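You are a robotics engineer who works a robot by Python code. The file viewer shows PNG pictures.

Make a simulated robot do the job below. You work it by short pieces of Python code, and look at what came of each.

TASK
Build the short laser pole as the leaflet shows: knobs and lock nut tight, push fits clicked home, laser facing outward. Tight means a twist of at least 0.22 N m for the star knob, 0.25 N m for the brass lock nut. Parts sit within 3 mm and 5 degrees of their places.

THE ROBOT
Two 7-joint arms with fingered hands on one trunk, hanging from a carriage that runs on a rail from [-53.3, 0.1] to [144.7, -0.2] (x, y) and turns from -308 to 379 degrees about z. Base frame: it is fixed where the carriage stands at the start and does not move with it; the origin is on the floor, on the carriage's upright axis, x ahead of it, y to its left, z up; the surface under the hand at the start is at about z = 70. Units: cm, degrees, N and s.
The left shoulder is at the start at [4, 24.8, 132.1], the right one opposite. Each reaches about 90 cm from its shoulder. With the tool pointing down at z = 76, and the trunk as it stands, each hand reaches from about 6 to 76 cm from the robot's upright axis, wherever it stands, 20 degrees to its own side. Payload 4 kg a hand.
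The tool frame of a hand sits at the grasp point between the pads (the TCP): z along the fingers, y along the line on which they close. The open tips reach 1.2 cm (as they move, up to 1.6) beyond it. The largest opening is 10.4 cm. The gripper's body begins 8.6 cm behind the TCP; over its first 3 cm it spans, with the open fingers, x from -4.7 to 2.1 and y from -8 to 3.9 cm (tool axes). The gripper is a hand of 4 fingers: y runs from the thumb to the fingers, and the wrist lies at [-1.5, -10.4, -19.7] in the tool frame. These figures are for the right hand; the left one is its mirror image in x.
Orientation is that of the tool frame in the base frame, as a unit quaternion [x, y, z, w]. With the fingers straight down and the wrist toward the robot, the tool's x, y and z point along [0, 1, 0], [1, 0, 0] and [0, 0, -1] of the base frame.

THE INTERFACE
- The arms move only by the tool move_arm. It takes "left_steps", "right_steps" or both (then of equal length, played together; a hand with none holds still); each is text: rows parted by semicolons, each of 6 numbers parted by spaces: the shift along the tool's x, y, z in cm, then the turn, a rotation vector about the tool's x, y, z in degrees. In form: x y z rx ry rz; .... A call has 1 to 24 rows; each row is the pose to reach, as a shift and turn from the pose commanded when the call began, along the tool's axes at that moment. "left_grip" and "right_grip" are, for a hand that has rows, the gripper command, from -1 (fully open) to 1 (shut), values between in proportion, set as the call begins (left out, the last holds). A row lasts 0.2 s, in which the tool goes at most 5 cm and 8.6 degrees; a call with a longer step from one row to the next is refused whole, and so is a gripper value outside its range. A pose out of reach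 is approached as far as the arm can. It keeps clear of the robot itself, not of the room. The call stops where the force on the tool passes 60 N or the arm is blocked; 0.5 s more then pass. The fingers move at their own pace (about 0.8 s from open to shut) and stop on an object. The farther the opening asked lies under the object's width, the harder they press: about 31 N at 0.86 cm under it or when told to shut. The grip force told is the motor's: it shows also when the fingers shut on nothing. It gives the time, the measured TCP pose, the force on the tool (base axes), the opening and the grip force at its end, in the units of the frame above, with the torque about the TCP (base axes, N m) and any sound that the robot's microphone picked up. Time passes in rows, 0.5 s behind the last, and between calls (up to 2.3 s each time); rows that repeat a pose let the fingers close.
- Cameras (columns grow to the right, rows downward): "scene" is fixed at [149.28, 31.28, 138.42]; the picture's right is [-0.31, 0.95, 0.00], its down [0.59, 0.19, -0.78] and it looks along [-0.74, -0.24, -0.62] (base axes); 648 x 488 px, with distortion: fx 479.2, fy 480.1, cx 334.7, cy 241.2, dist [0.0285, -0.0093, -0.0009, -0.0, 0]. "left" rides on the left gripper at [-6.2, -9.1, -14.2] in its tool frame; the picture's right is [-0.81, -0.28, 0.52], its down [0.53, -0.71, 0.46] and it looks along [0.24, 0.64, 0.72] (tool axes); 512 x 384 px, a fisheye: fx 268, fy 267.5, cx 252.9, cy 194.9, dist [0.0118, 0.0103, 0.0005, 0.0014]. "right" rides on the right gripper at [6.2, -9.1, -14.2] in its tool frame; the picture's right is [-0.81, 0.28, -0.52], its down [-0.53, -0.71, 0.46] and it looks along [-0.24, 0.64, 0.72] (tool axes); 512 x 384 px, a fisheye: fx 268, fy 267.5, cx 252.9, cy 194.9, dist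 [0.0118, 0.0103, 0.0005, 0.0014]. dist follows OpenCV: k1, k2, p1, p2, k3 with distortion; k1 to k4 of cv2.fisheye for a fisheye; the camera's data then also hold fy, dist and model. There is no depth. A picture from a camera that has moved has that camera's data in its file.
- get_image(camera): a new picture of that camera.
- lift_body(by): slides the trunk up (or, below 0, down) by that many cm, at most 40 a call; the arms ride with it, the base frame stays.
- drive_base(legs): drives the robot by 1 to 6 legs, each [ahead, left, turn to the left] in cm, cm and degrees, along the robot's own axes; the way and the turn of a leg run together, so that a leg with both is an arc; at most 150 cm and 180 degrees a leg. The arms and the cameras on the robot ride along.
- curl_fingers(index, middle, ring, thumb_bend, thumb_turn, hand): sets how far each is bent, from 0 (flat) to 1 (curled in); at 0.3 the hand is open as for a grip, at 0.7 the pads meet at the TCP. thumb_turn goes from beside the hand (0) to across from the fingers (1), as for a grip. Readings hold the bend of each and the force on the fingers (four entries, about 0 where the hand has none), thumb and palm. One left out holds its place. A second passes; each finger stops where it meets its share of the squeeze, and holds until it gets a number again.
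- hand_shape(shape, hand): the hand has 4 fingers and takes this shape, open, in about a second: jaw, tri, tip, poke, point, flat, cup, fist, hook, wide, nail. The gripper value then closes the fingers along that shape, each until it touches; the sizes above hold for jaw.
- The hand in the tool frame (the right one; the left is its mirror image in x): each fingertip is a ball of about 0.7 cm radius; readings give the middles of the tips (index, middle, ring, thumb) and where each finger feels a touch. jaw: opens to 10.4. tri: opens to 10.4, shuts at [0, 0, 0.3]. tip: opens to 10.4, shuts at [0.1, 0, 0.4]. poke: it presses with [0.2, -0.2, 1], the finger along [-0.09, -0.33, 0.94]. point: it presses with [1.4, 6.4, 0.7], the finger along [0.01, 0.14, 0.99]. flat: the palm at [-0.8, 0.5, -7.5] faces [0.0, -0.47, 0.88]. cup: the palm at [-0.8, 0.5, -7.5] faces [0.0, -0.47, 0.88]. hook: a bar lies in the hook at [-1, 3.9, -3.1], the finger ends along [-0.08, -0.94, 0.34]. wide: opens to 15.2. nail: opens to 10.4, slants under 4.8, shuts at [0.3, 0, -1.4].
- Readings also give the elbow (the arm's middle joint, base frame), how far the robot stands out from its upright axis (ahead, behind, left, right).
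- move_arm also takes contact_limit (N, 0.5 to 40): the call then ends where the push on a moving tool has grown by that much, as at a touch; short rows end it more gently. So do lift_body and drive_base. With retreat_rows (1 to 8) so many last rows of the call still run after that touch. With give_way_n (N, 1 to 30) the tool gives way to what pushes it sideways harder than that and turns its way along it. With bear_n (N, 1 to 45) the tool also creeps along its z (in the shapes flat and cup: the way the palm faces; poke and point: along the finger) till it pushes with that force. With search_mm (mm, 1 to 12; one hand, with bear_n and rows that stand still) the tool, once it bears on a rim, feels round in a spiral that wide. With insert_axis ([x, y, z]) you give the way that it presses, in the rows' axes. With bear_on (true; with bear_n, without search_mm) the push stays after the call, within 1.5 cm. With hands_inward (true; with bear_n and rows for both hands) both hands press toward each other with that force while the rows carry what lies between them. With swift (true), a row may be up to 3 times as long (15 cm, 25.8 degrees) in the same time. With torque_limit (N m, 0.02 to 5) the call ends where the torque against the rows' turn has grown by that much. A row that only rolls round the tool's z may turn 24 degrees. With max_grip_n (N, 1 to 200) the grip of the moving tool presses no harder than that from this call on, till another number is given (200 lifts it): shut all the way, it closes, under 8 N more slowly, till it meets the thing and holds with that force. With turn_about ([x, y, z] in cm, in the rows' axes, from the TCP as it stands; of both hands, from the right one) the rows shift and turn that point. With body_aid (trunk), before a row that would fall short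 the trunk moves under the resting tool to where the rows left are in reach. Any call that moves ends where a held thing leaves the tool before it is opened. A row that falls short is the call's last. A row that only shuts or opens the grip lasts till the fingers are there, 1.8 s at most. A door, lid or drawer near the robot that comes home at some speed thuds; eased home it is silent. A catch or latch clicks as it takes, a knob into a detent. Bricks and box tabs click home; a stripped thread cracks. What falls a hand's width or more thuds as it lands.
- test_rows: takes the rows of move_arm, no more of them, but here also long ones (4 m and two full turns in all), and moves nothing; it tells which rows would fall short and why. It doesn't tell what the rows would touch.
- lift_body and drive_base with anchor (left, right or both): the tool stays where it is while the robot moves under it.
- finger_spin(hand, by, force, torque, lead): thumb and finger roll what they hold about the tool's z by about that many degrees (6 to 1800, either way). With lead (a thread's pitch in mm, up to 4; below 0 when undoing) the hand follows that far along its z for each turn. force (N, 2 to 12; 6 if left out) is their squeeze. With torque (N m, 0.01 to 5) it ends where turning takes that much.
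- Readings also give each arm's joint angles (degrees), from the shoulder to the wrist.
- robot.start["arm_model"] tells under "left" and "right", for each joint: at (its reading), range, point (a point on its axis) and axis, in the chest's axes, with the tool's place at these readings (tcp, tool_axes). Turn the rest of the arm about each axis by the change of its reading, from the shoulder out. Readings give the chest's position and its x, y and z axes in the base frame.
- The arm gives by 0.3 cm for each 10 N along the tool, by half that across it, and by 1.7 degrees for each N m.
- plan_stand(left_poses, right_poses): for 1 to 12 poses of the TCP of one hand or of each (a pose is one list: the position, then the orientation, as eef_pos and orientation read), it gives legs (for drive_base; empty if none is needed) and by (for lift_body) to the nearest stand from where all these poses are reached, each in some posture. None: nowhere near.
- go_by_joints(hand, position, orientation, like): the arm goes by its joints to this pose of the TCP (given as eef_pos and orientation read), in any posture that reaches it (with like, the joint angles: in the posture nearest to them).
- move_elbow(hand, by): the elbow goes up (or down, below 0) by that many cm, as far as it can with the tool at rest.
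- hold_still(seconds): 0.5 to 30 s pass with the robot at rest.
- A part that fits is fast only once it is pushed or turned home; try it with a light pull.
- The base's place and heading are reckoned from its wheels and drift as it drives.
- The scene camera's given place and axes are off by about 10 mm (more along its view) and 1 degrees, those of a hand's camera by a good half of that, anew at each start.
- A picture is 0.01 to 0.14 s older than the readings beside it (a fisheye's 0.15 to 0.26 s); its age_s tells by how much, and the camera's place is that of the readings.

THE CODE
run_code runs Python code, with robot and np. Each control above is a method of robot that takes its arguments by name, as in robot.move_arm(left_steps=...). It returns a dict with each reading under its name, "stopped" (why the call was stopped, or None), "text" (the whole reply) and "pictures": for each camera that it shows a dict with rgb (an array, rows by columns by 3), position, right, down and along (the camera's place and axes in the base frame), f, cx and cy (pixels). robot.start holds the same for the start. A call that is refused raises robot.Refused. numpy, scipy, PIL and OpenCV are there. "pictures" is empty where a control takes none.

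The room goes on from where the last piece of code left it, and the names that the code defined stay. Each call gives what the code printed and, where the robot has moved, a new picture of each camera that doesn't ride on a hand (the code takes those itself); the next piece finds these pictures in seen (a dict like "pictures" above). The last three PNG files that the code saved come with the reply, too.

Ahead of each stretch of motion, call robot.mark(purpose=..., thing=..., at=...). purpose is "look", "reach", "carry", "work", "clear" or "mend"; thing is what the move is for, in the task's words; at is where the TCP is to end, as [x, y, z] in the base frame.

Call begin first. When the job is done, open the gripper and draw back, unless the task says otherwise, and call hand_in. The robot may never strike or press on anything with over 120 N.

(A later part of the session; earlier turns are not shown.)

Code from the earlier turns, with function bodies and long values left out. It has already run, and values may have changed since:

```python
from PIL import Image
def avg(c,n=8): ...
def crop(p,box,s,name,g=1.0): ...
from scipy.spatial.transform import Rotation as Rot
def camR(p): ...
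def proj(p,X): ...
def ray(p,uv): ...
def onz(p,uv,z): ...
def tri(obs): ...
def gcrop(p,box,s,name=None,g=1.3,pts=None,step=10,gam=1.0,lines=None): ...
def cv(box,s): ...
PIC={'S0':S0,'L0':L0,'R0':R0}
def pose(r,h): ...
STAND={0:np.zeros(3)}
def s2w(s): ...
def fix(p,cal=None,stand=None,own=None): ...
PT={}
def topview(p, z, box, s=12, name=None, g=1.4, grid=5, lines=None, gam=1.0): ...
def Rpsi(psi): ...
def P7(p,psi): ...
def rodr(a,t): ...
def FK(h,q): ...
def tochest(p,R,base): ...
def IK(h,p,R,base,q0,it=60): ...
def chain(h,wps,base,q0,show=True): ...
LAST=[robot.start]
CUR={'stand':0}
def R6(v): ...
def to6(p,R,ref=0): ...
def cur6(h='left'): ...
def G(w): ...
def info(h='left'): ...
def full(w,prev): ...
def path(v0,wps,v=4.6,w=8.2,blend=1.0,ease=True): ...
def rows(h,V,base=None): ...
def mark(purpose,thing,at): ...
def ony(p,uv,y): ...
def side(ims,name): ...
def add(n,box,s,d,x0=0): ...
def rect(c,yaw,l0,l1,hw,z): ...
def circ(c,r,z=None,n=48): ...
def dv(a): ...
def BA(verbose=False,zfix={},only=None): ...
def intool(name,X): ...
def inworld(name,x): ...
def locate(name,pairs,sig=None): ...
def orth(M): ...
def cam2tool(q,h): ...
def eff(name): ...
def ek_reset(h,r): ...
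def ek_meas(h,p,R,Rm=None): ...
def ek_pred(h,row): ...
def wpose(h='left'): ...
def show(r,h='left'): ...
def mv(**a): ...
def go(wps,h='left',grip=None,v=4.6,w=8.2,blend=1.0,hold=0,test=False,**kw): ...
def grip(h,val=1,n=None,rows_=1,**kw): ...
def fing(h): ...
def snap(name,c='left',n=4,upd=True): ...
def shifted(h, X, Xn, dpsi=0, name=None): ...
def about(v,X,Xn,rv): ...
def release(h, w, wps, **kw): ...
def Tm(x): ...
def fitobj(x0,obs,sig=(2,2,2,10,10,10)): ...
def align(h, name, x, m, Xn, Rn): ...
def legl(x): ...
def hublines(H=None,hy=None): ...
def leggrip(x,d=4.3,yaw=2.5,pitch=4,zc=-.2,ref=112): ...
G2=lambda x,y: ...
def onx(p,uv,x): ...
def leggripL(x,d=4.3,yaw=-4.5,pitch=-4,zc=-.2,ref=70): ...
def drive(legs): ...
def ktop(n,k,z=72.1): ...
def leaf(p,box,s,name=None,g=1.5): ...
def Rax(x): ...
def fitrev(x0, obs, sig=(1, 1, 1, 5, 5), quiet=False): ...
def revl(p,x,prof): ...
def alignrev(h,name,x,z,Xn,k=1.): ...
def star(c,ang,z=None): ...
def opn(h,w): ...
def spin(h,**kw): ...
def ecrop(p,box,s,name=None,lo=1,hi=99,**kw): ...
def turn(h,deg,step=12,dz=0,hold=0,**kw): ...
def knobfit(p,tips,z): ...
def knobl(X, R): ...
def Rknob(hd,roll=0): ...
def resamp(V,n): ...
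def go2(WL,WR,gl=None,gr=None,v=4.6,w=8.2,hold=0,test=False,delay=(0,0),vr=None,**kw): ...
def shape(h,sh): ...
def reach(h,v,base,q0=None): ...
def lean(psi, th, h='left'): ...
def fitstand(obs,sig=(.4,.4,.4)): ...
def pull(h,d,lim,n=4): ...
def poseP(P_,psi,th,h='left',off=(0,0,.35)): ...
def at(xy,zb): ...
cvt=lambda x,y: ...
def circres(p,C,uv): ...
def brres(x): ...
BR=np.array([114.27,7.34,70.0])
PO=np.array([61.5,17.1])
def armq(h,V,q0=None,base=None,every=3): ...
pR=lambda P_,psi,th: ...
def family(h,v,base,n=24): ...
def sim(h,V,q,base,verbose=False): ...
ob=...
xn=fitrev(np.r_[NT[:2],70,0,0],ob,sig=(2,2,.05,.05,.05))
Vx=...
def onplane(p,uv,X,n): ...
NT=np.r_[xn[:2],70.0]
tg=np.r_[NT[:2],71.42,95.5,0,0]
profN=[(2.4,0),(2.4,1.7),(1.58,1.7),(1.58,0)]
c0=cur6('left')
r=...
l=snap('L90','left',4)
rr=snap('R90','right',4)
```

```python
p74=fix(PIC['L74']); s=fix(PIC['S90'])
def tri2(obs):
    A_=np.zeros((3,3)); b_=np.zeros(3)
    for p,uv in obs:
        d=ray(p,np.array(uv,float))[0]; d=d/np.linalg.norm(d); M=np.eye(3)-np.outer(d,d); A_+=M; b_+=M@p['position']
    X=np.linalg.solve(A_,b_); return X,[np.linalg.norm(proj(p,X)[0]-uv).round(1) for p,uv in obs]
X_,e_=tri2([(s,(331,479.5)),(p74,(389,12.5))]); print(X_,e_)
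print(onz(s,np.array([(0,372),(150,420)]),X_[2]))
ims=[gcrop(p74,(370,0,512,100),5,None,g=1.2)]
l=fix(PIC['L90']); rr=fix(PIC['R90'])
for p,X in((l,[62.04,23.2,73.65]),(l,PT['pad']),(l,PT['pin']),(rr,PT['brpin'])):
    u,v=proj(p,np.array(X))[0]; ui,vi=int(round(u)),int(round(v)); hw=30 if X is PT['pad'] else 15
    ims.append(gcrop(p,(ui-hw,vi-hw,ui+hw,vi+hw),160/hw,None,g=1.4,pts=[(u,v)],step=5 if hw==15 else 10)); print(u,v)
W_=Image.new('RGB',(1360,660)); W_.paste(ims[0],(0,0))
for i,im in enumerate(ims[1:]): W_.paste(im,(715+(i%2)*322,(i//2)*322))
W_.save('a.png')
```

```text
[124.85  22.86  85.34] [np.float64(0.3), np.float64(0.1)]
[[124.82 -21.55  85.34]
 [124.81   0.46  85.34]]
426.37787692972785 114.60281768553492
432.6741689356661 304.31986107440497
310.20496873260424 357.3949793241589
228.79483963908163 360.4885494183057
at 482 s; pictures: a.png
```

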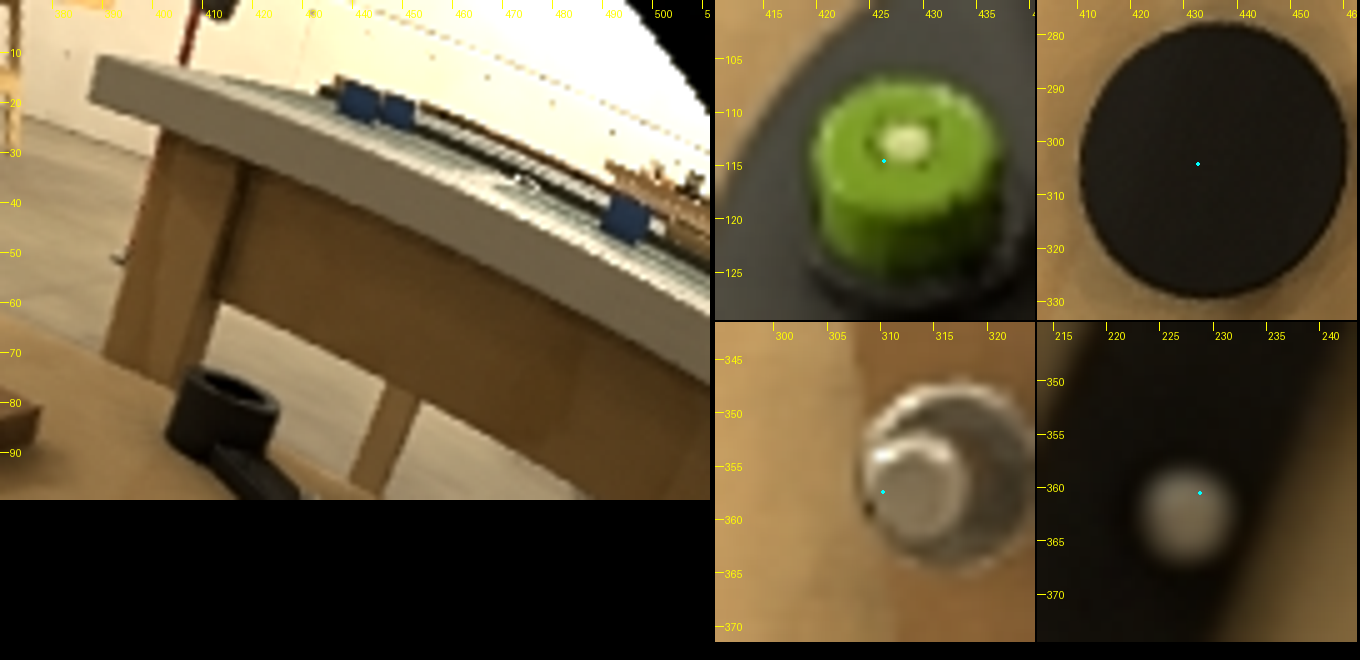

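```python
fitstand({'L90':[([62.04,23.2,73.65],(428.3,112.8)),('pad',(435.6,303.5)),('pin',(313,357.5))],'R90':[('brpin',(227.6,362.3))]})
WR=[np.r_[107,10,85,lean(170,22,'right')],pR(BR+[0,0,7.5],230,33)]
t=go(WR,'right',test=True)
if 'every row' in t:
    shape('right','tri')
    r=go(WR,'right',grip=G(6.6),hold=3); print(r['right_joint angles'],r['right_elbow'])
    rr=snap('R91','right',4); s=snap('S91','scene',4); print(cur6('right'))
    profS=[(2.47,0),(2.47,3.6),(1.66,3.6)]
    def brl(X,hd,R_=None):
        u=np.r_[dv(hd)[:2],0]; n=np.array([-u[1],u[0],0]); R_=R_ or Rot.identity()
        L=[circ([0,0,z],r_) for r_,z in profS]+[np.array([u*2+n*1.4,u*10.7+n*1.4,u*10.7-n*1.4,u*2-n*1.4])+[0,0,1.32],circ(np.r_[u[:2]*8.23,2.07],.45)]
        return [X+R_.apply(q) for q in L]
    gcrop(rr,(170,130,340,320),5.5,'b.png',g=1.6,gam=0.8,step=10,lines=[proj(rr,q) for q in brl(BR,230)])
```

```text
stand [ 0.15 -0.04  0.  ] -> [0.14 0.19 0.02] cost 2.6877906656869395 [-0.7  0.2 -0.6  0.1  1.1  0.  -0.   0.9 -0.3  0.2  0.  -0.2  0.6 -0.1  0.3 -0.2 -0.9  0.1  0.8 -0.1]
24 rows: right hand would fall short: row 11, 12, 13, 14, 15, 16, 17, 18, 19, 20, 21, 22, 23, 24 (row 11: joint 1, 7 at its end (1 is at the shoulder); short by 0.3 cm and 4.0 degrees; another posture of the arm reaches the last pose; with body_aid the robot looks for a place from which the rows are in reach)
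at 482 s; pictures: scene
```

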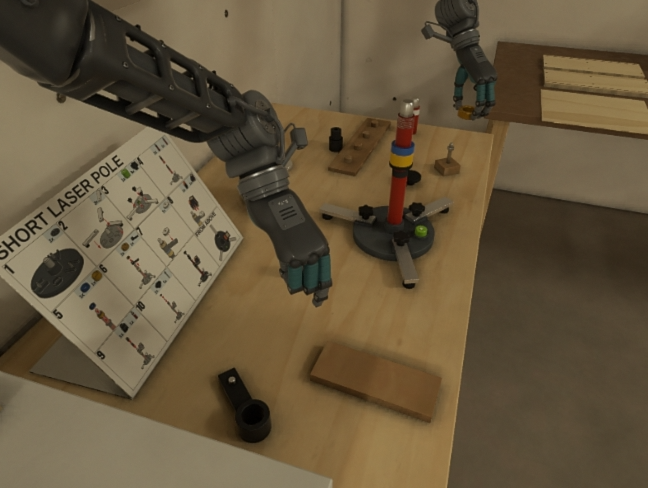

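```python
end=pR(BR+[0,0,7.5],230,33)
cands={'straight':[end],'A':[[106,13,84,130,0,-12],end],'B':[[108,14,84,120,0,0],end],'C':[[104,14,84,125,-10,-20],end],'D':[[108,14,84,130,10,-10],end],'E':[[108,14,84,130,-15,0],end]}
base=[68.04,89.0,142.68]
for k,W_ in cands.items():
    print(k,end=' '); go(W_,'right',test=True)
    q=np.array(LAST[0]['right_joint angles'],float); Q=[]
    for v in path(cur6('right'),W_): q,err,el=IK('right',v[:3],R6(v),base,q,12); Q.append(q)
    Q=np.array(Q); print('    min|j6| %.0f'%np.abs(Q[:,5]).min(),Q[::5,4:].round(0).tolist())
```

```text
straight 23 rows: every row is in reach
    min|j6| 7 [[-36.0, -69.0, 127.0], [-47.0, -45.0, 114.0], [-33.0, -11.0, 72.0], [89.0, -31.0, -78.0], [83.0, -67.0, -105.0]]
A 23 rows: every row is in reach
    min|j6| 8 [[-37.0, -69.0, 127.0], [-52.0, -47.0, 112.0], [-46.0, -17.0, 77.0], [87.0, -22.0, -72.0], [94.0, -56.0, -104.0]]
B 23 rows: right hand would fall short: row 14, 15, 16, 17, 18, 19, 20, 21, 22, 23 (row 14: joint 3, 7 at its end (1 is at the shoulder); short by 0.8 cm and 9.0 degrees; another posture of the arm reaches the last pose; with body_aid the robot looks for a place from which the rows are in reach)
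    min|j6| 8 [[-37.0, -68.0, 128.0], [-63.0, -39.0, 129.0], [-121.0, -10.0, 157.0], [-59.0, 20.0, 76.0], [-76.0, 50.0, 72.0]]
C 23 rows: every row is in reach
    min|j6| 25 [[-36.0, -69.0, 125.0], [-34.0, -51.0, 93.0], [3.0, -30.0, 33.0], [74.0, -36.0, -60.0], [83.0, -67.0, -103.0]]
D 24 rows: every row is in reach
    min|j6| 3 [[-38.0, -68.0, 128.0], [-63.0, -50.0, 122.0], [-83.0, -26.0, 112.0], [-93.0, 14.0, 103.0], [-93.0, 55.0, 80.0]]
E 23 rows: every row is in reach
    min|j6| 4 [[-35.0, -68.0, 127.0], [-43.0, -33.0, 117.0], [-60.0, 11.0, 104.0], [-83.0, 44.0, 90.0], [-102.0, 74.0, 72.0]]
at 482 s; pictures: scene
```

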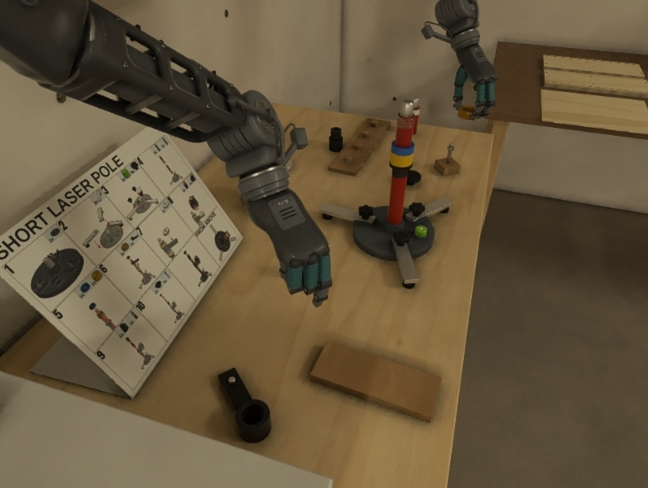

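```python
shape('right','tri')
r=go(cands['C'],'right',grip=G(6.6),hold=2,w=8.4); print(r['right_joint angles'],r['right_elbow'])
rr=snap('R91','right',4); s=snap('S91','scene',4); print(cur6('right'))
profS=[(2.47,0),(2.47,3.6),(1.66,3.6)]
def brl(X,hd,R_=None):
    u=np.r_[dv(hd)[:2],0]; n=np.array([-u[1],u[0],0]); R_=R_ or Rot.identity()
    L=[circ([0,0,z],r_) for r_,z in profS]+[np.array([u*2+n*1.4,u*10.7+n*1.4,u*10.7-n*1.4,u*2-n*1.4])+[0,0,1.32],circ(np.r_[u[:2]*8.23,2.07],.45)]
    return [X+R_.apply(q) for q in L]
gcrop(rr,(170,140,340,330),5.2,'b.png',g=1.6,gam=0.8,step=10,lines=[proj(rr,q) for q in brl(BR,230)])
```

```text
t 482.7 stop: None | est [103.71  12.16  91.08  54.61  -0.28   0.11] meas [103.85  12.22  91.08  54.63  -0.18   0.18] F [-1.1, 0.0, -0.6] T [-0.02, -0.02, -0.04] w 9.62 gf 0.0
t 486.0 stop: None | est [106.74  12.29  82.31 153.42 -12.85 -21.4 ] meas [106.76  12.35  82.3  153.4  -12.5  -21.3 ] F [-0.4, -0.1, 0.4] T [-0.02, -0.04, -0.04] w 6.68 gf 0.2
t 488.5 stop: None | est [114.17   7.49  77.79 230.03 -21.23 -25.3 ] meas [114.25   7.54  77.78 230.01 -21.41 -25.22] F [0.0, 0.52, -0.04] T [-0.02, 0.04, 0.0] w 6.68 gf 0.1
[11.1, 59.4, -73.8, 79.0, 79.0, -75.9, -112.6] [119.37, 7.04, 124.05]
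[114.16   7.5   77.8  230.02 -21.24 -25.28]
at 489 s; pictures: scene, b.png
```

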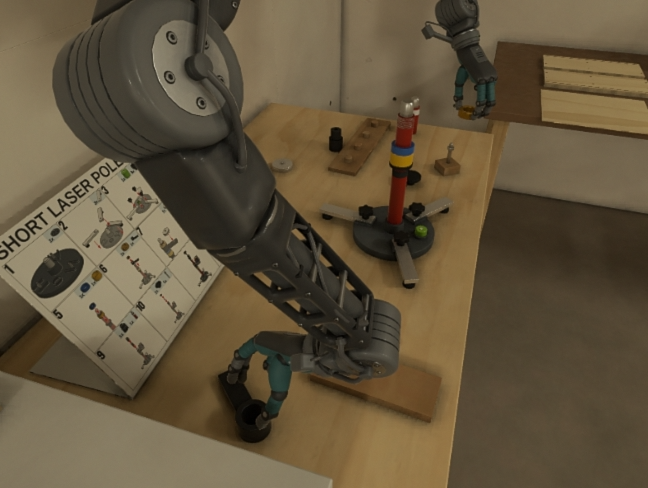

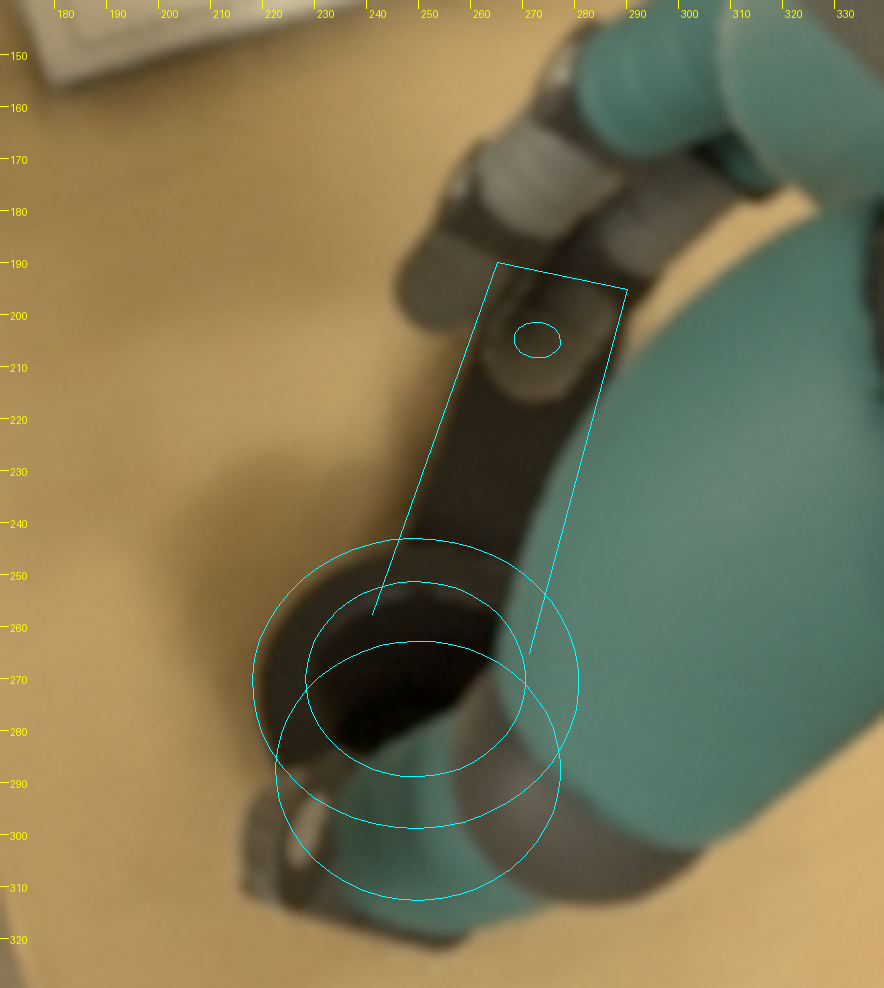

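```python
cS=onz(rr,proj(rr,BR+[0,0,3.6])+[1.3,2.0],73.6); print(cS)
p_,R_=eff('R91'); dd=cur6('right')[:3]-p_; print(dd)
Pk=np.r_[cS[:2],72.8]
r=go([pR(Pk+[0,0,2.4],230,33),pR(Pk,230,33)],'right',v=1.2,hold=2); fing('right')
if not r['stopped'] and abs(r['right_ft_force'][2])<2:
    grip('right',1,14)
rr=snap('R92','right',4); s=snap('S92','scene',4); c0=cur6('right'); print(c0)
gcrop(rr,(180,130,340,310),5.5,'b.png',g=1.6,gam=0.8,step=10,lines=[proj(rr,q) for q in brl(np.r_[cS[:2],70],230)])
gcrop(s,(205,355,295,450),9,'a.png',g=2.0,gam=0.7,step=5,lines=[proj(s,q) for q in brl(BR,230)])
```

```text
[114.25   7.54  73.6 ]
[0. 0. 0.]
t 490.0 stop: None | est [114.12   7.65  73.1  230.   -21.25 -25.27] meas [114.2    7.61  73.13 230.01 -21.37 -25.11] F [-0.04, -0.12, 0.11] T [-0.02, 0.04, 0.0] w 6.68 gf 0.0
   tips [[0.79, 4.07, 0.38], [-0.89, 4.09, 0.47], [-2.46, -0.67, -5.52], [-0.02, -4.14, 0.31]] ff [0.0, 0.3, 0.0, 0.0, 0.0, 0.0] touch [None, [-1.3, 3.96, 1.24], None, None]
t 491.7 stop: None | est [114.14   7.63  73.1  230.   -21.28 -25.25] meas [114.2    7.59  73.09 230.01 -21.37 -25.11] F [-0.11, -0.11, 0.43] T [-0.01, 0.0, -0.01] w 4.29 gf 13.7
   tips [[0.88, 2.56, 0.36], [-0.91, 2.79, 0.38], [-2.53, -0.68, -6.06], [0.02, -3.1, 0.26]] ff [6.3, 6.8, 0.0, 0.1, 12.5, 0.1] touch [[0.78, 2.27, 0.26], [-0.82, 2.3, 0.41], None, [-0.06, -2.6, 0.18]]
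[114.15   7.62  73.11 229.99 -21.28 -25.24]
at 492 s; pictures: scene, b.png, a.png
```

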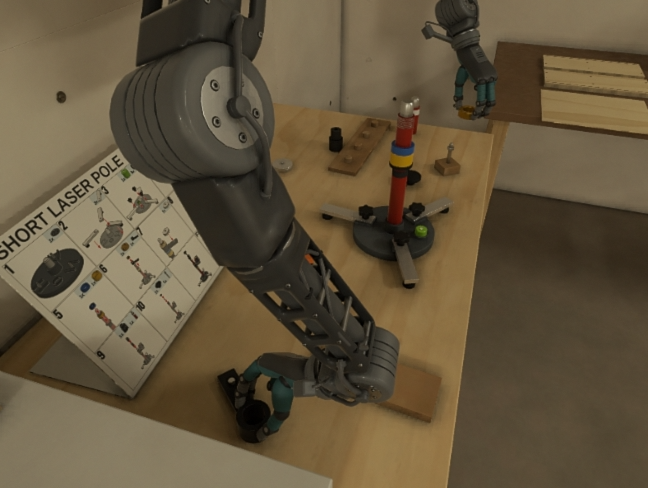

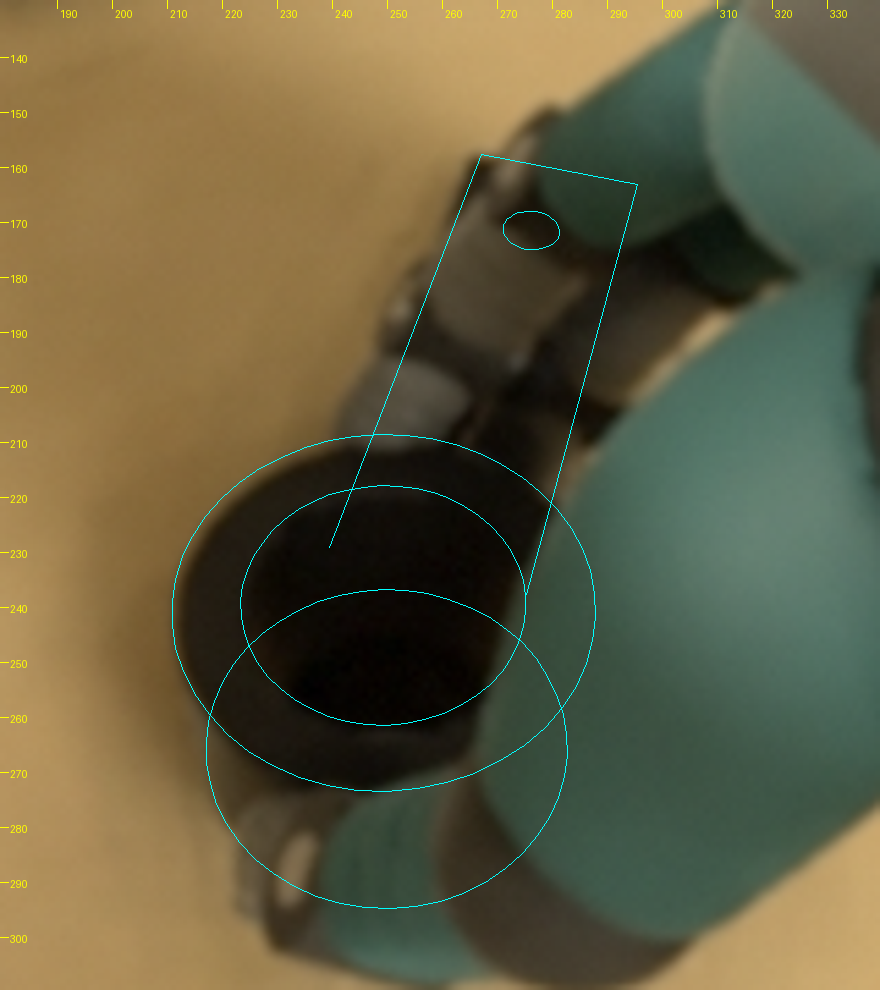

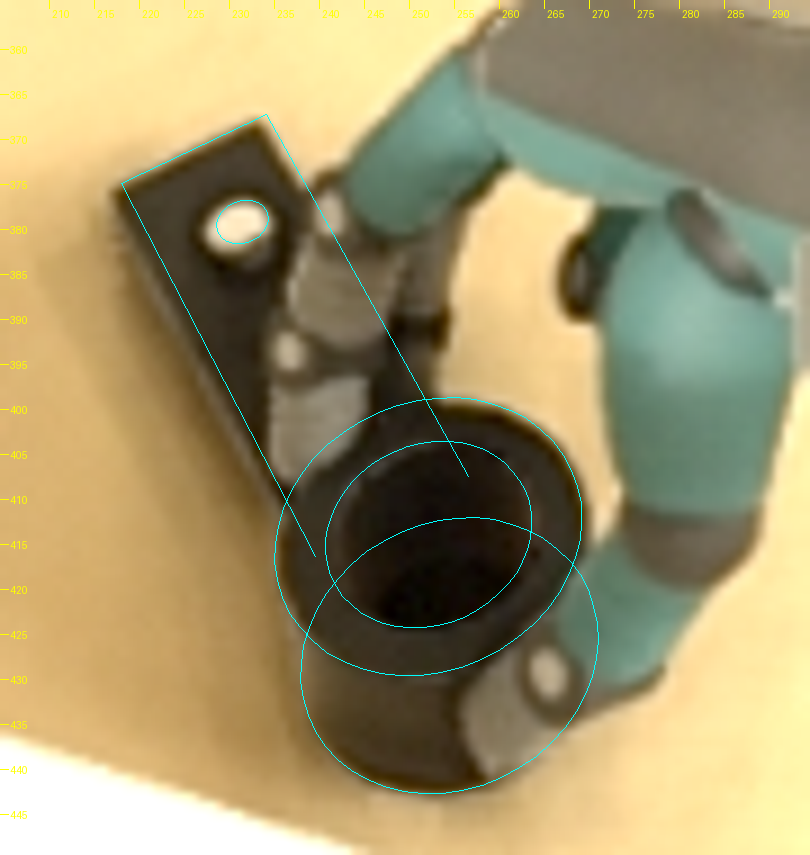

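```python
cS2=onz(rr,proj(rr,np.r_[cS[:2],73.6])+[1,1.8],73.6)
offT=R6(c0).inv().apply(np.r_[cS2[:2],70.0]-eff('R92')[0]); print(offT)
def atR(xy,zb,psi):
    v=np.r_[0,0,0,lean(psi,33,'right')]; v[:3]=np.r_[xy,zb]-R6(v).apply(offT); return v
mark('carry','bracket',[61.5,17.3,95.8])
WR=[atR(cS2[:2],77,230),atR([97,13,][:2],98,208),atR([79,17],104.5,187),atR([65,17.1],104,175),atR(PO,102.6,173)]
t=go(WR+[atR(PO,92.6,173)],'right',test=True)
if 'every row' in t:
    r=go(WR,'right',hold=3,v=4.2); fing('right'); print(r['right_joint angles'],r['right_elbow'])
    rr=snap('R93','right',6); s=snap('S93','scene',6); c1=cur6('right'); print(c1)
    p_,R_=eff('R93'); X0=p_+R_.apply(offT); xp=np.r_[PO,88.0,0,0]
    profP=[(2.25,4.6),(1.56,10.8),(.93,13.5)]
    gcrop(rr,(180,130,340,350),4.5,'b.png',g=1.6,gam=0.7,step=10,lines=[proj(rr,q) for q in brl(X0,174.3)]+revl(rr,xp,profP))
    gcrop(s,(370,40,470,150),9,'a.png',g=1.6,gam=0.8,step=5,lines=[proj(s,q) for q in brl(X0,174.3)]+revl(s,xp,profP))
```

```text
[-1.67 -0.12  2.63]
19 rows: every row is in reach
t 496.3 stop: None | est [ 61.33  17.03 105.68 173.06 -32.72   3.95] meas [ 61.26  16.97 105.67 172.92 -32.74   4.08] F [-0.29, 0.0, -0.57] T [0.0, -0.03, -0.02] w 4.2 gf 14.0
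   tips [[0.86, 2.52, 0.47], [-0.8, 2.67, 0.32], [-2.53, -0.44, -6.62], [0.2, -2.98, 0.32]] ff [6.2, 6.8, 0.1, 0.0, 12.4, 0.0] touch [[0.8, 2.13, 0.29], [-0.61, 2.26, 0.44], None, [0.06, -2.46, 0.1]]
[26.0, 28.8, -69.7, 123.0, 68.6, -67.5, 0.9] [106.33, 16.96, 116.56]
[ 61.34  17.02 105.7  173.07 -32.72   3.95]
at 496 s; pictures: scene, b.png, a.png
```

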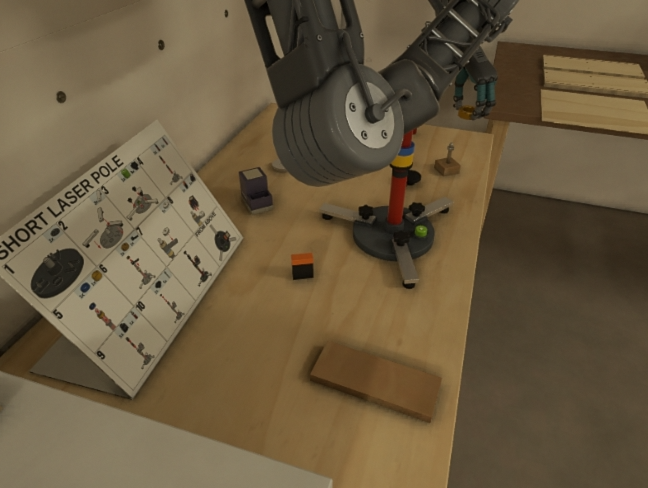

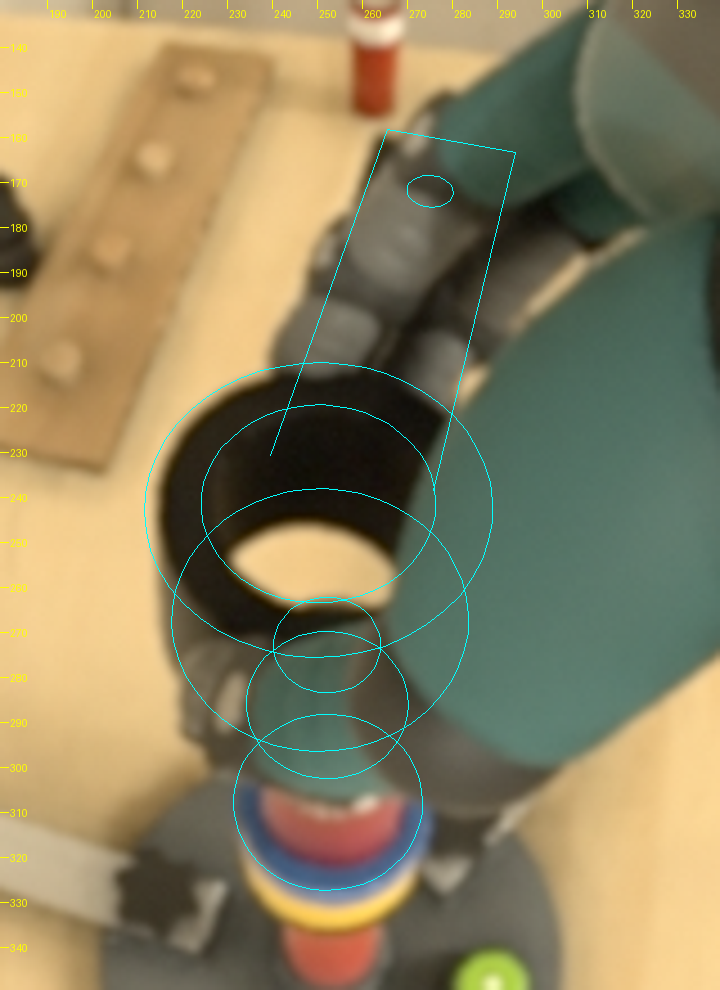

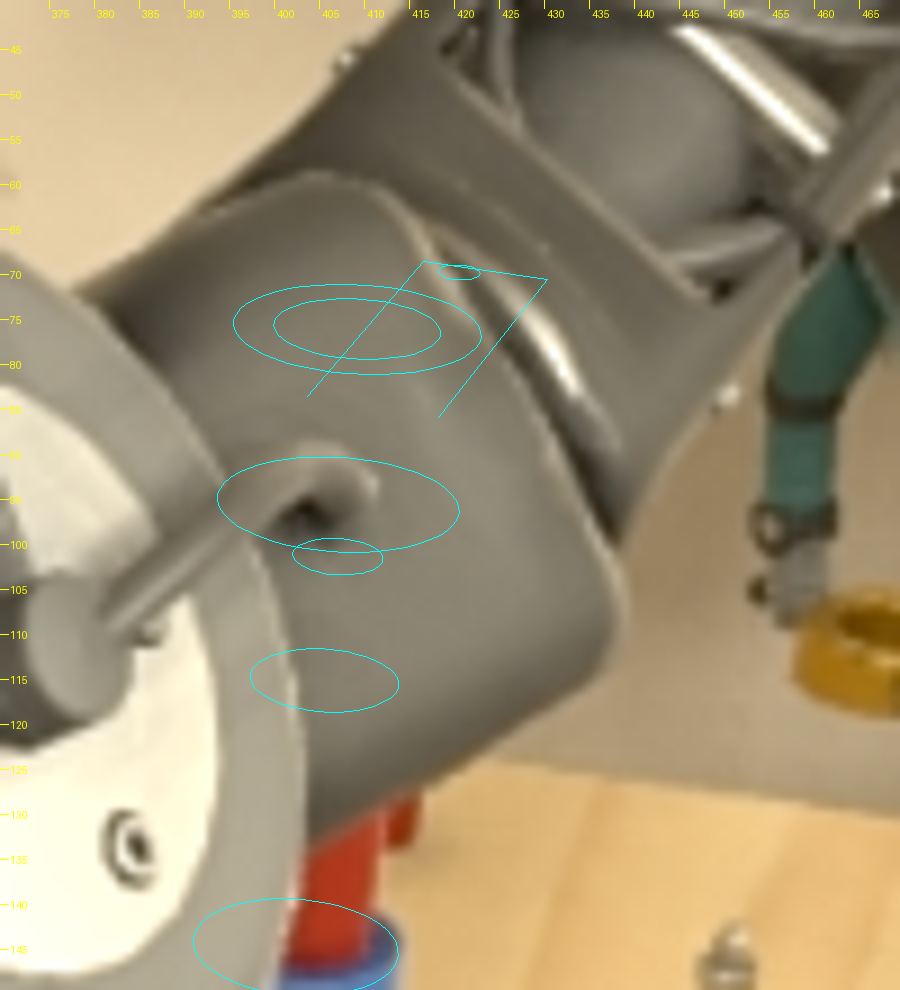

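```python
rr=snap('R93','right',10,upd=False); PIC['R93']['own']=PIC['R92']['own']*0
gcrop(rr,(205,200,290,285),11,'b.png',g=2.6,gam=0.6,step=5)
gcrop(rr,(215,285,305,360),10,'a.png',g=1.3,gam=0.9,step=5)
```

```text
at 496 s; pictures: b.png, a.png
```

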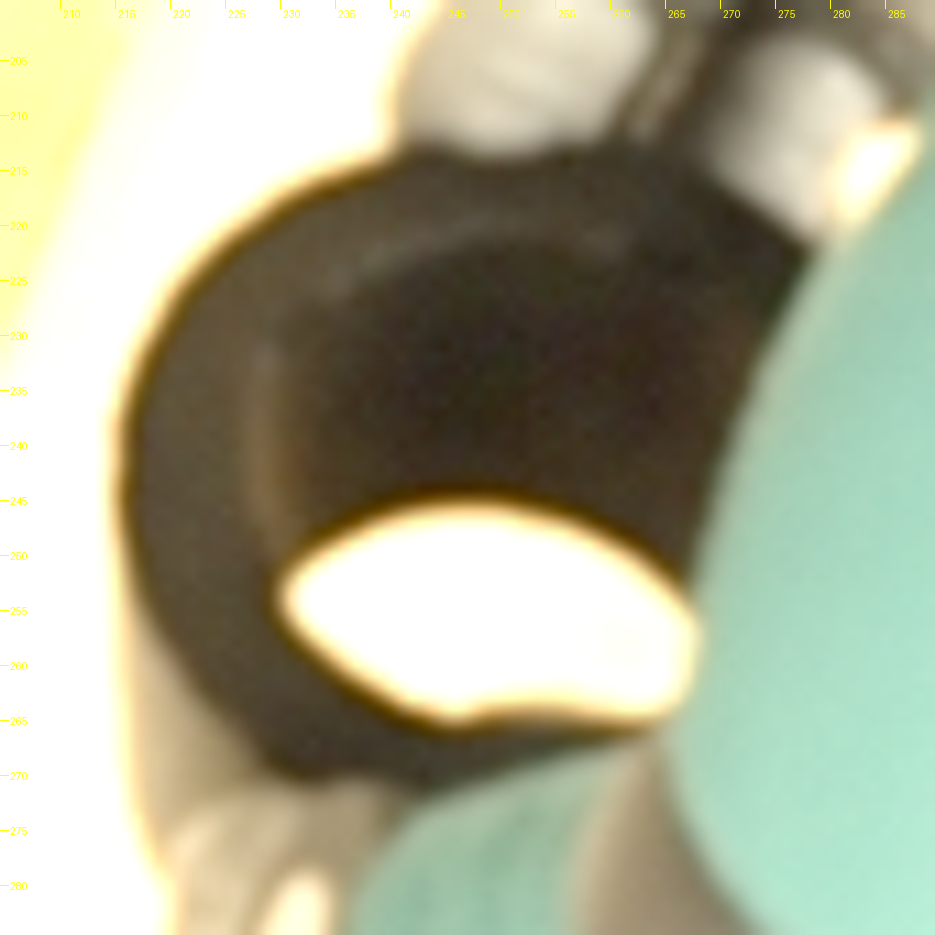

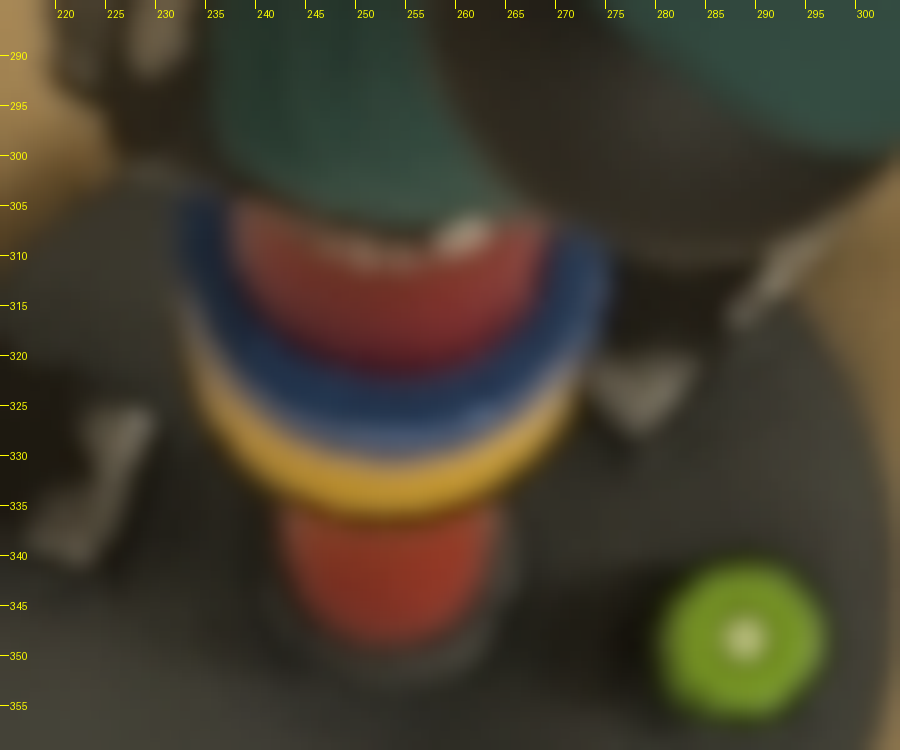

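```python
from scipy.ndimage import map_coordinates,gaussian_filter
def edge(p,uv,R_=2.5):
    I=gaussian_filter(p['rgb'].astype(float),(0.7,0.7,0)); uv=np.array(uv,float)
    S_=lambda P_:np.stack([map_coordinates(I[...,c],[P_[:,1],P_[:,0]],order=3) for c in range(3)],1)
    gx=(S_(uv[None]+[.7,0])-S_(uv[None]-[.7,0]))[0]; gy=(S_(uv[None]+[0,.7])-S_(uv[None]-[0,.7]))[0]
    w_,v_=np.linalg.eigh([[gx@gx,gx@gy],[gx@gy,gy@gy]]); n=v_[:,1]
    t=np.arange(-R_,R_+.01,.1); Pq=uv+t[:,None]*n; g_=np.linalg.norm(S_(Pq+.3*n)-S_(Pq-.3*n),axis=1)
    return Pq[np.argmax(g_)]
E_=lambda L:[edge(rr,uv) for uv in L]
ob=[(rr,('c',2.47,3.6),uv) for uv in E_([(215,240),(220,226),(232,216.3),(274,219.3)])]+[(rr,('c',1.66,3.6),uv) for uv in E_([(233,258),(240,263)])+[(227.8,241),(248,220.3)]]+[(rr,('c',1.66,0),uv) for uv in E_([(235,249.3),(247,245.3),(260,248.5),(265,253)])]+[(rr,('s',2.47),uv) for uv in E_([(215,260),(216.5,272)])]
print(np.array([o_[2] for o_ in ob]).round(1).tolist())
p_,R_=eff('R93'); X0=p_+R_.apply(offT); print(X0)
xr=fitrev(np.r_[X0,0,0],ob,sig=(1,1,.15,6,3))
ob=[(rr,('c',1.17,13.25),edge(rr,(254,264.3)))]+[(rr,('c',1.56,4.6),uv) for uv in E_([(237.5,307),(253.5,322.3),(269.3,309),(243,318),(264,318.5)])]+[(rr,('c',1.56,-14.1),edge(rr,(253.5,349.2)))]+[(rr,('s',1.56),uv) for uv in E_([(242.5,337),(264.3,337)])]
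xq=fitrev(xp,ob,sig=(1,1,.1,.25,.25))
top=xq[:3]+Rax(xq).apply([0,0,10.8]); print(top, top-xr[:3])
print(onz(rr,np.array([(289,348.5)]),73.65))
```

```text
[[214.5, 240.0], [219.8, 225.8], [231.7, 215.8], [274.7, 218.4], [233.5, 257.4], [240.5, 262.2], [227.8, 241.0], [248.0, 220.3], [235.2, 249.7], [247.0, 246.4], [259.4, 249.6], [264.7, 253.4], [214.6, 260.0], [215.8, 272.1]]
[ 61.47  16.95 102.65]
fit [ 61.47  16.78 102.61  -6.2    1.04] sd [0.07 0.03 0.11 0.49 0.44] res px [-0.  -0.   0.2  0.4 -0.2  0.1  0.5 -0.6 -0.   0.   0.  -0.1  0.5 -0.2]
fit [61.61 17.22 88.02 -0.05  0.1 ] sd [0.05 0.04 0.09 0.21 0.18] res px [ 0.1 -1.7 -0.1 -0.4  0.6 -0.3  0.5  1.3  1.1]
[61.63 17.23 98.82] [ 0.17  0.44 -3.79]
[62.18 23.33 73.65]
at 496 s; pictures: none, as the robot has not moved
```

```python
tg=alignrev('right','R93',xr,0,np.r_[top[:2],xr[2]],k=1.0); print(tg-cur6('right'))
c1=cur6('right')
V=[(c1+tg)/2,tg]+[tg-np.array([0,0,d_,0,0,0]) for d_ in (0.35,0.8,1.3,1.8,2.3,2.75,3.1,3.25,3.25)]
r=mv(right_steps=rows('right',V),contact_limit=3); show(r,'right'); fing('right')
rr=snap('R94','right',10); c1=cur6('right'); print(c1)
gcrop(rr,(205,200,290,285),11,'b.png',g=1.8,gam=0.7,step=5)
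```

```text
[ 0.11  0.1   0.   -0.08  6.2  -1.01]
t 498.8 stop: None | est [ 61.43  17.1  102.4  173.   -26.54   2.91] meas [ 61.42  17.05 102.25 173.1  -26.61   2.99] F [-0.1, 0.2, 0.6] T [-0.04, -0.04, 0.0] w 4.19 gf 13.6
   tips [[0.86, 2.52, 0.47], [-0.8, 2.67, 0.32], [-2.53, -0.44, -6.62], [0.09, -2.99, 0.34]] ff [5.9, 7.5, 0.1, 0.1, 12.7, 0.1] touch [[0.78, 2.15, 0.27], [-0.79, 2.37, 0.45], None, [-0.1, -2.57, 0.2]]
[ 61.44  17.13 102.37 172.97 -26.55   2.92]
at 499 s; pictures: scene, b.png
```

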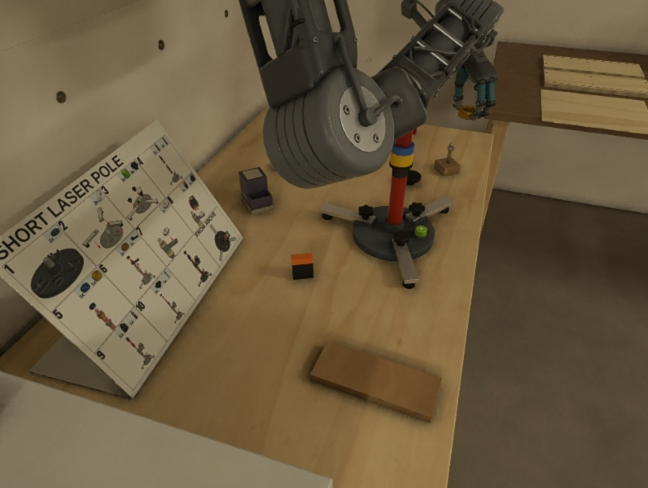

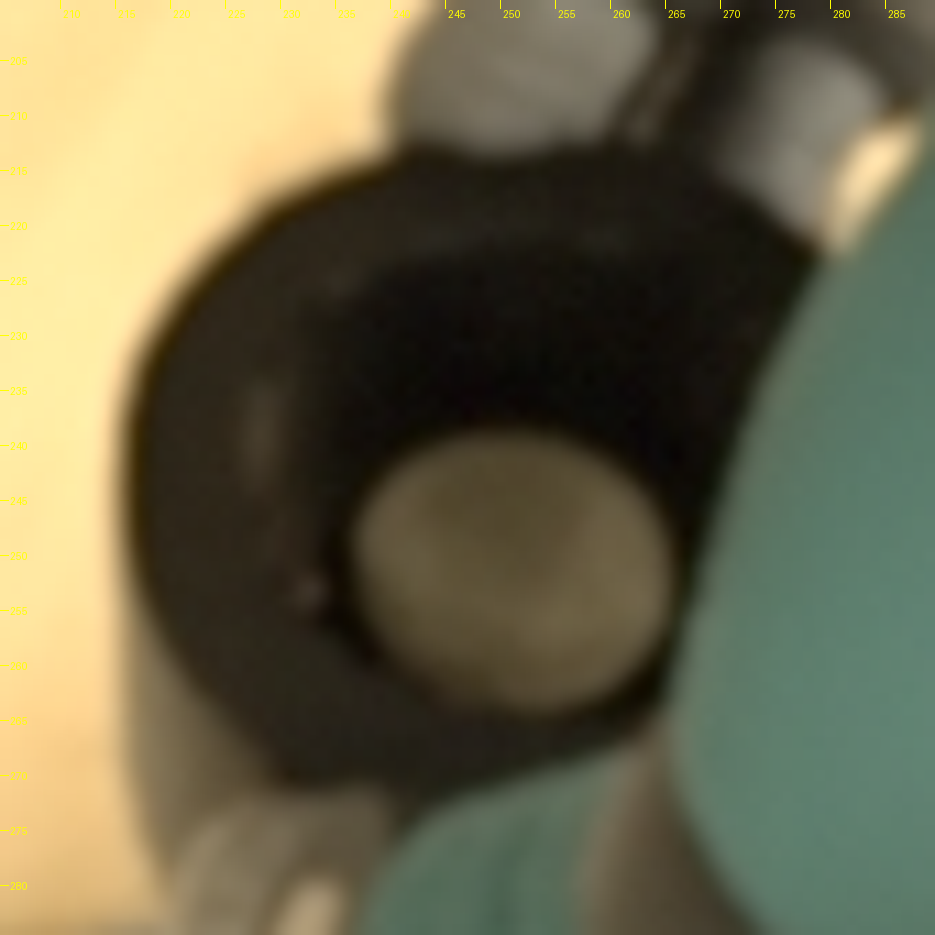

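```python
p3,R3=eff('R93'); p4,R4=eff('R94'); D=R4*R3.inv()
Xb=p4+D.apply(xr[:3]-p3); ub=D.apply(Rax(xr).apply([0,0,1])); print(Xb,ub)
ob=[(rr,('c',.93,13.5),edge(rr,uv)) for uv in[(236.7,249),(265.7,253),(250,238.5),(254,264.3),(261,241.5),(241,241.3)]]
xq2=fitrev(xq,ob,sig=(1,1,.1,.1,.1)); top2=xq2[:3]+Rax(xq2).apply([0,0,10.8]); print(top2,top2-Xb)
```

```text
[61.62 17.26 99.22] [ 0. -0.  1.]
fit [61.6  17.25 88.11 -0.05  0.1 ] sd [0.07 0.04 0.11 0.1  0.1 ] res px [-0.8 -2.9  0.  -0.3  0.  -0.7]
[61.62 17.26 98.91] [ 0.   -0.   -0.31]
at 499 s; pictures: none, as the robot has not moved
```

```python
mark('work','bracket',c1[:3]-[0,0,6.6])
V=[c1-np.array([0,0,d_,0,0,0]) for d_ in np.r_[0.15,0.35,0.55,0.8,np.linspace(1.2,6.4,12),6.6,6.8]]
r=mv(right_steps=rows('right',V),contact_limit=6); show(r,'right'); fing('right')
rr=snap('R95','right',6); s=snap('S95','scene',6); l=snap('L95','left',4); c1=cur6('right'); print(c1)
gcrop(rr,(170,120,340,360),4,'b.png',g=1.6,gam=0.7,step=10)
gcrop(l,(400,0,512,160),6,'a.png',g=1.4,gam=0.8,step=10)
```

```text
t 500.4 stop: stopped in row 6 (right hand): the force on the tool changed by as much as was asked; the commanded pose now lies on the row's line, as far along as the tool got | est [ 61.52  17.24 101.8  173.1  -26.61   2.99] meas [ 61.52  17.24 101.8  173.1  -26.61   2.99] F [-0.2, 0.1, -1.2] T [-0.02, -0.04, -0.02] w 4.19 gf 14.2
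    {'stopped in row 6 (right hand)': "the force on the tool changed by as much as was asked; the commanded pose now lies on the row's line, as far along as the tool got"}
   tips [[0.86, 2.52, 0.47], [-0.8, 2.67, 0.32], [-2.43, -0.36, -6.46], [0.0, -2.95, 0.3]] ff [6.1, 7.6, 0.0, 0.1, 12.9, 0.1] touch [[0.78, 2.12, 0.33], [-0.83, 2.28, 0.44], None, [-0.11, -2.46, 0.15]]
[ 61.44  17.22 101.82 173.02 -26.59   3.04]
at 500 s; pictures: scene, b.png, a.png
```

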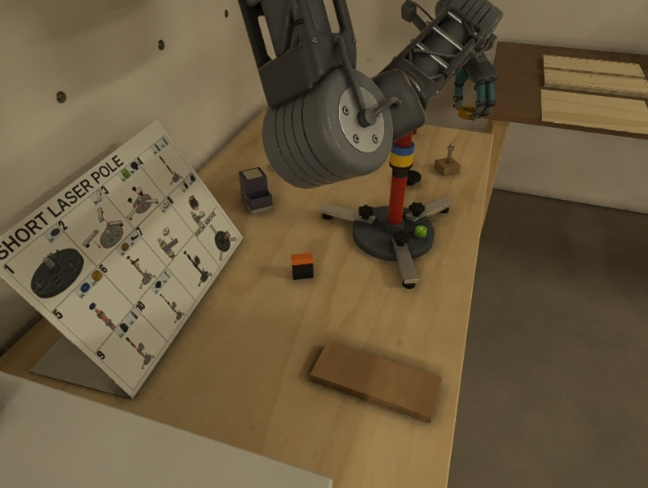

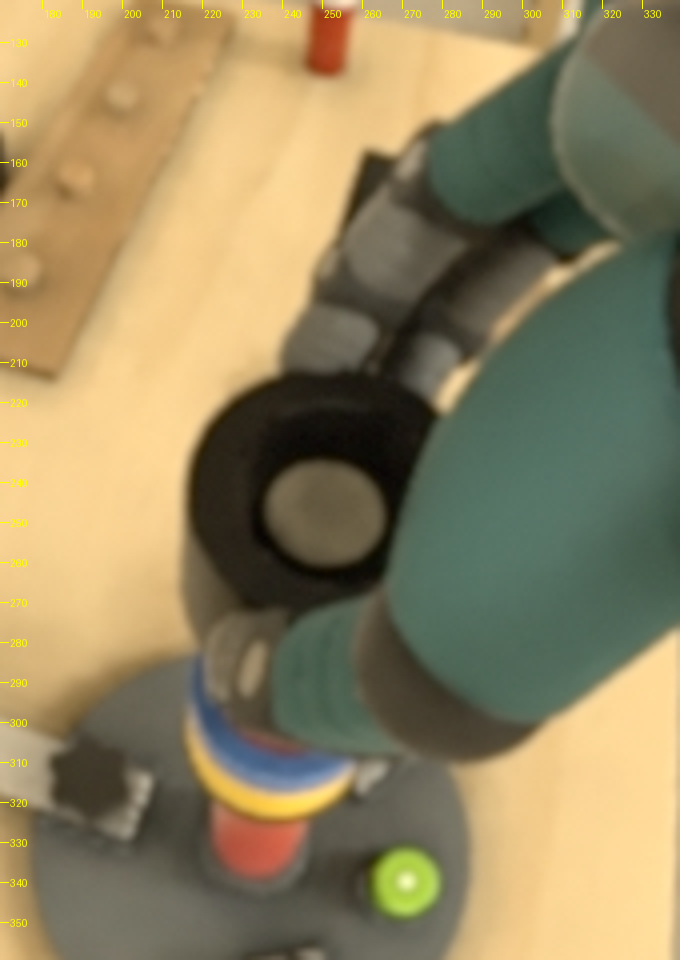

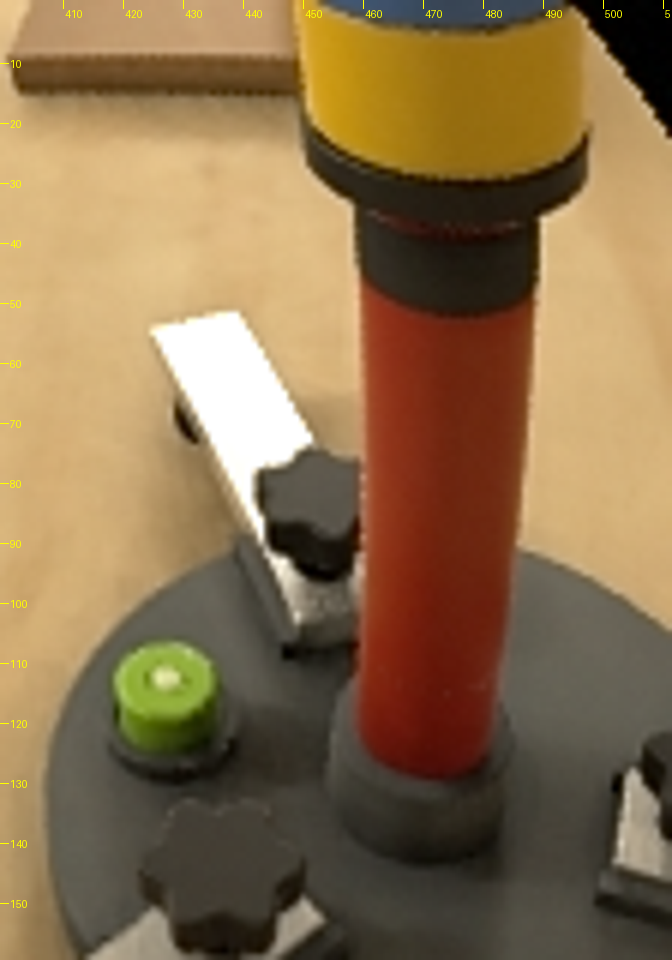

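```python
rr=snap('R95','right',10,upd=False)
gcrop(rr,(205,200,290,285),11,'b.png',g=2.0,gam=0.65,step=5)
```

```text
at 500 s; pictures: b.png
```

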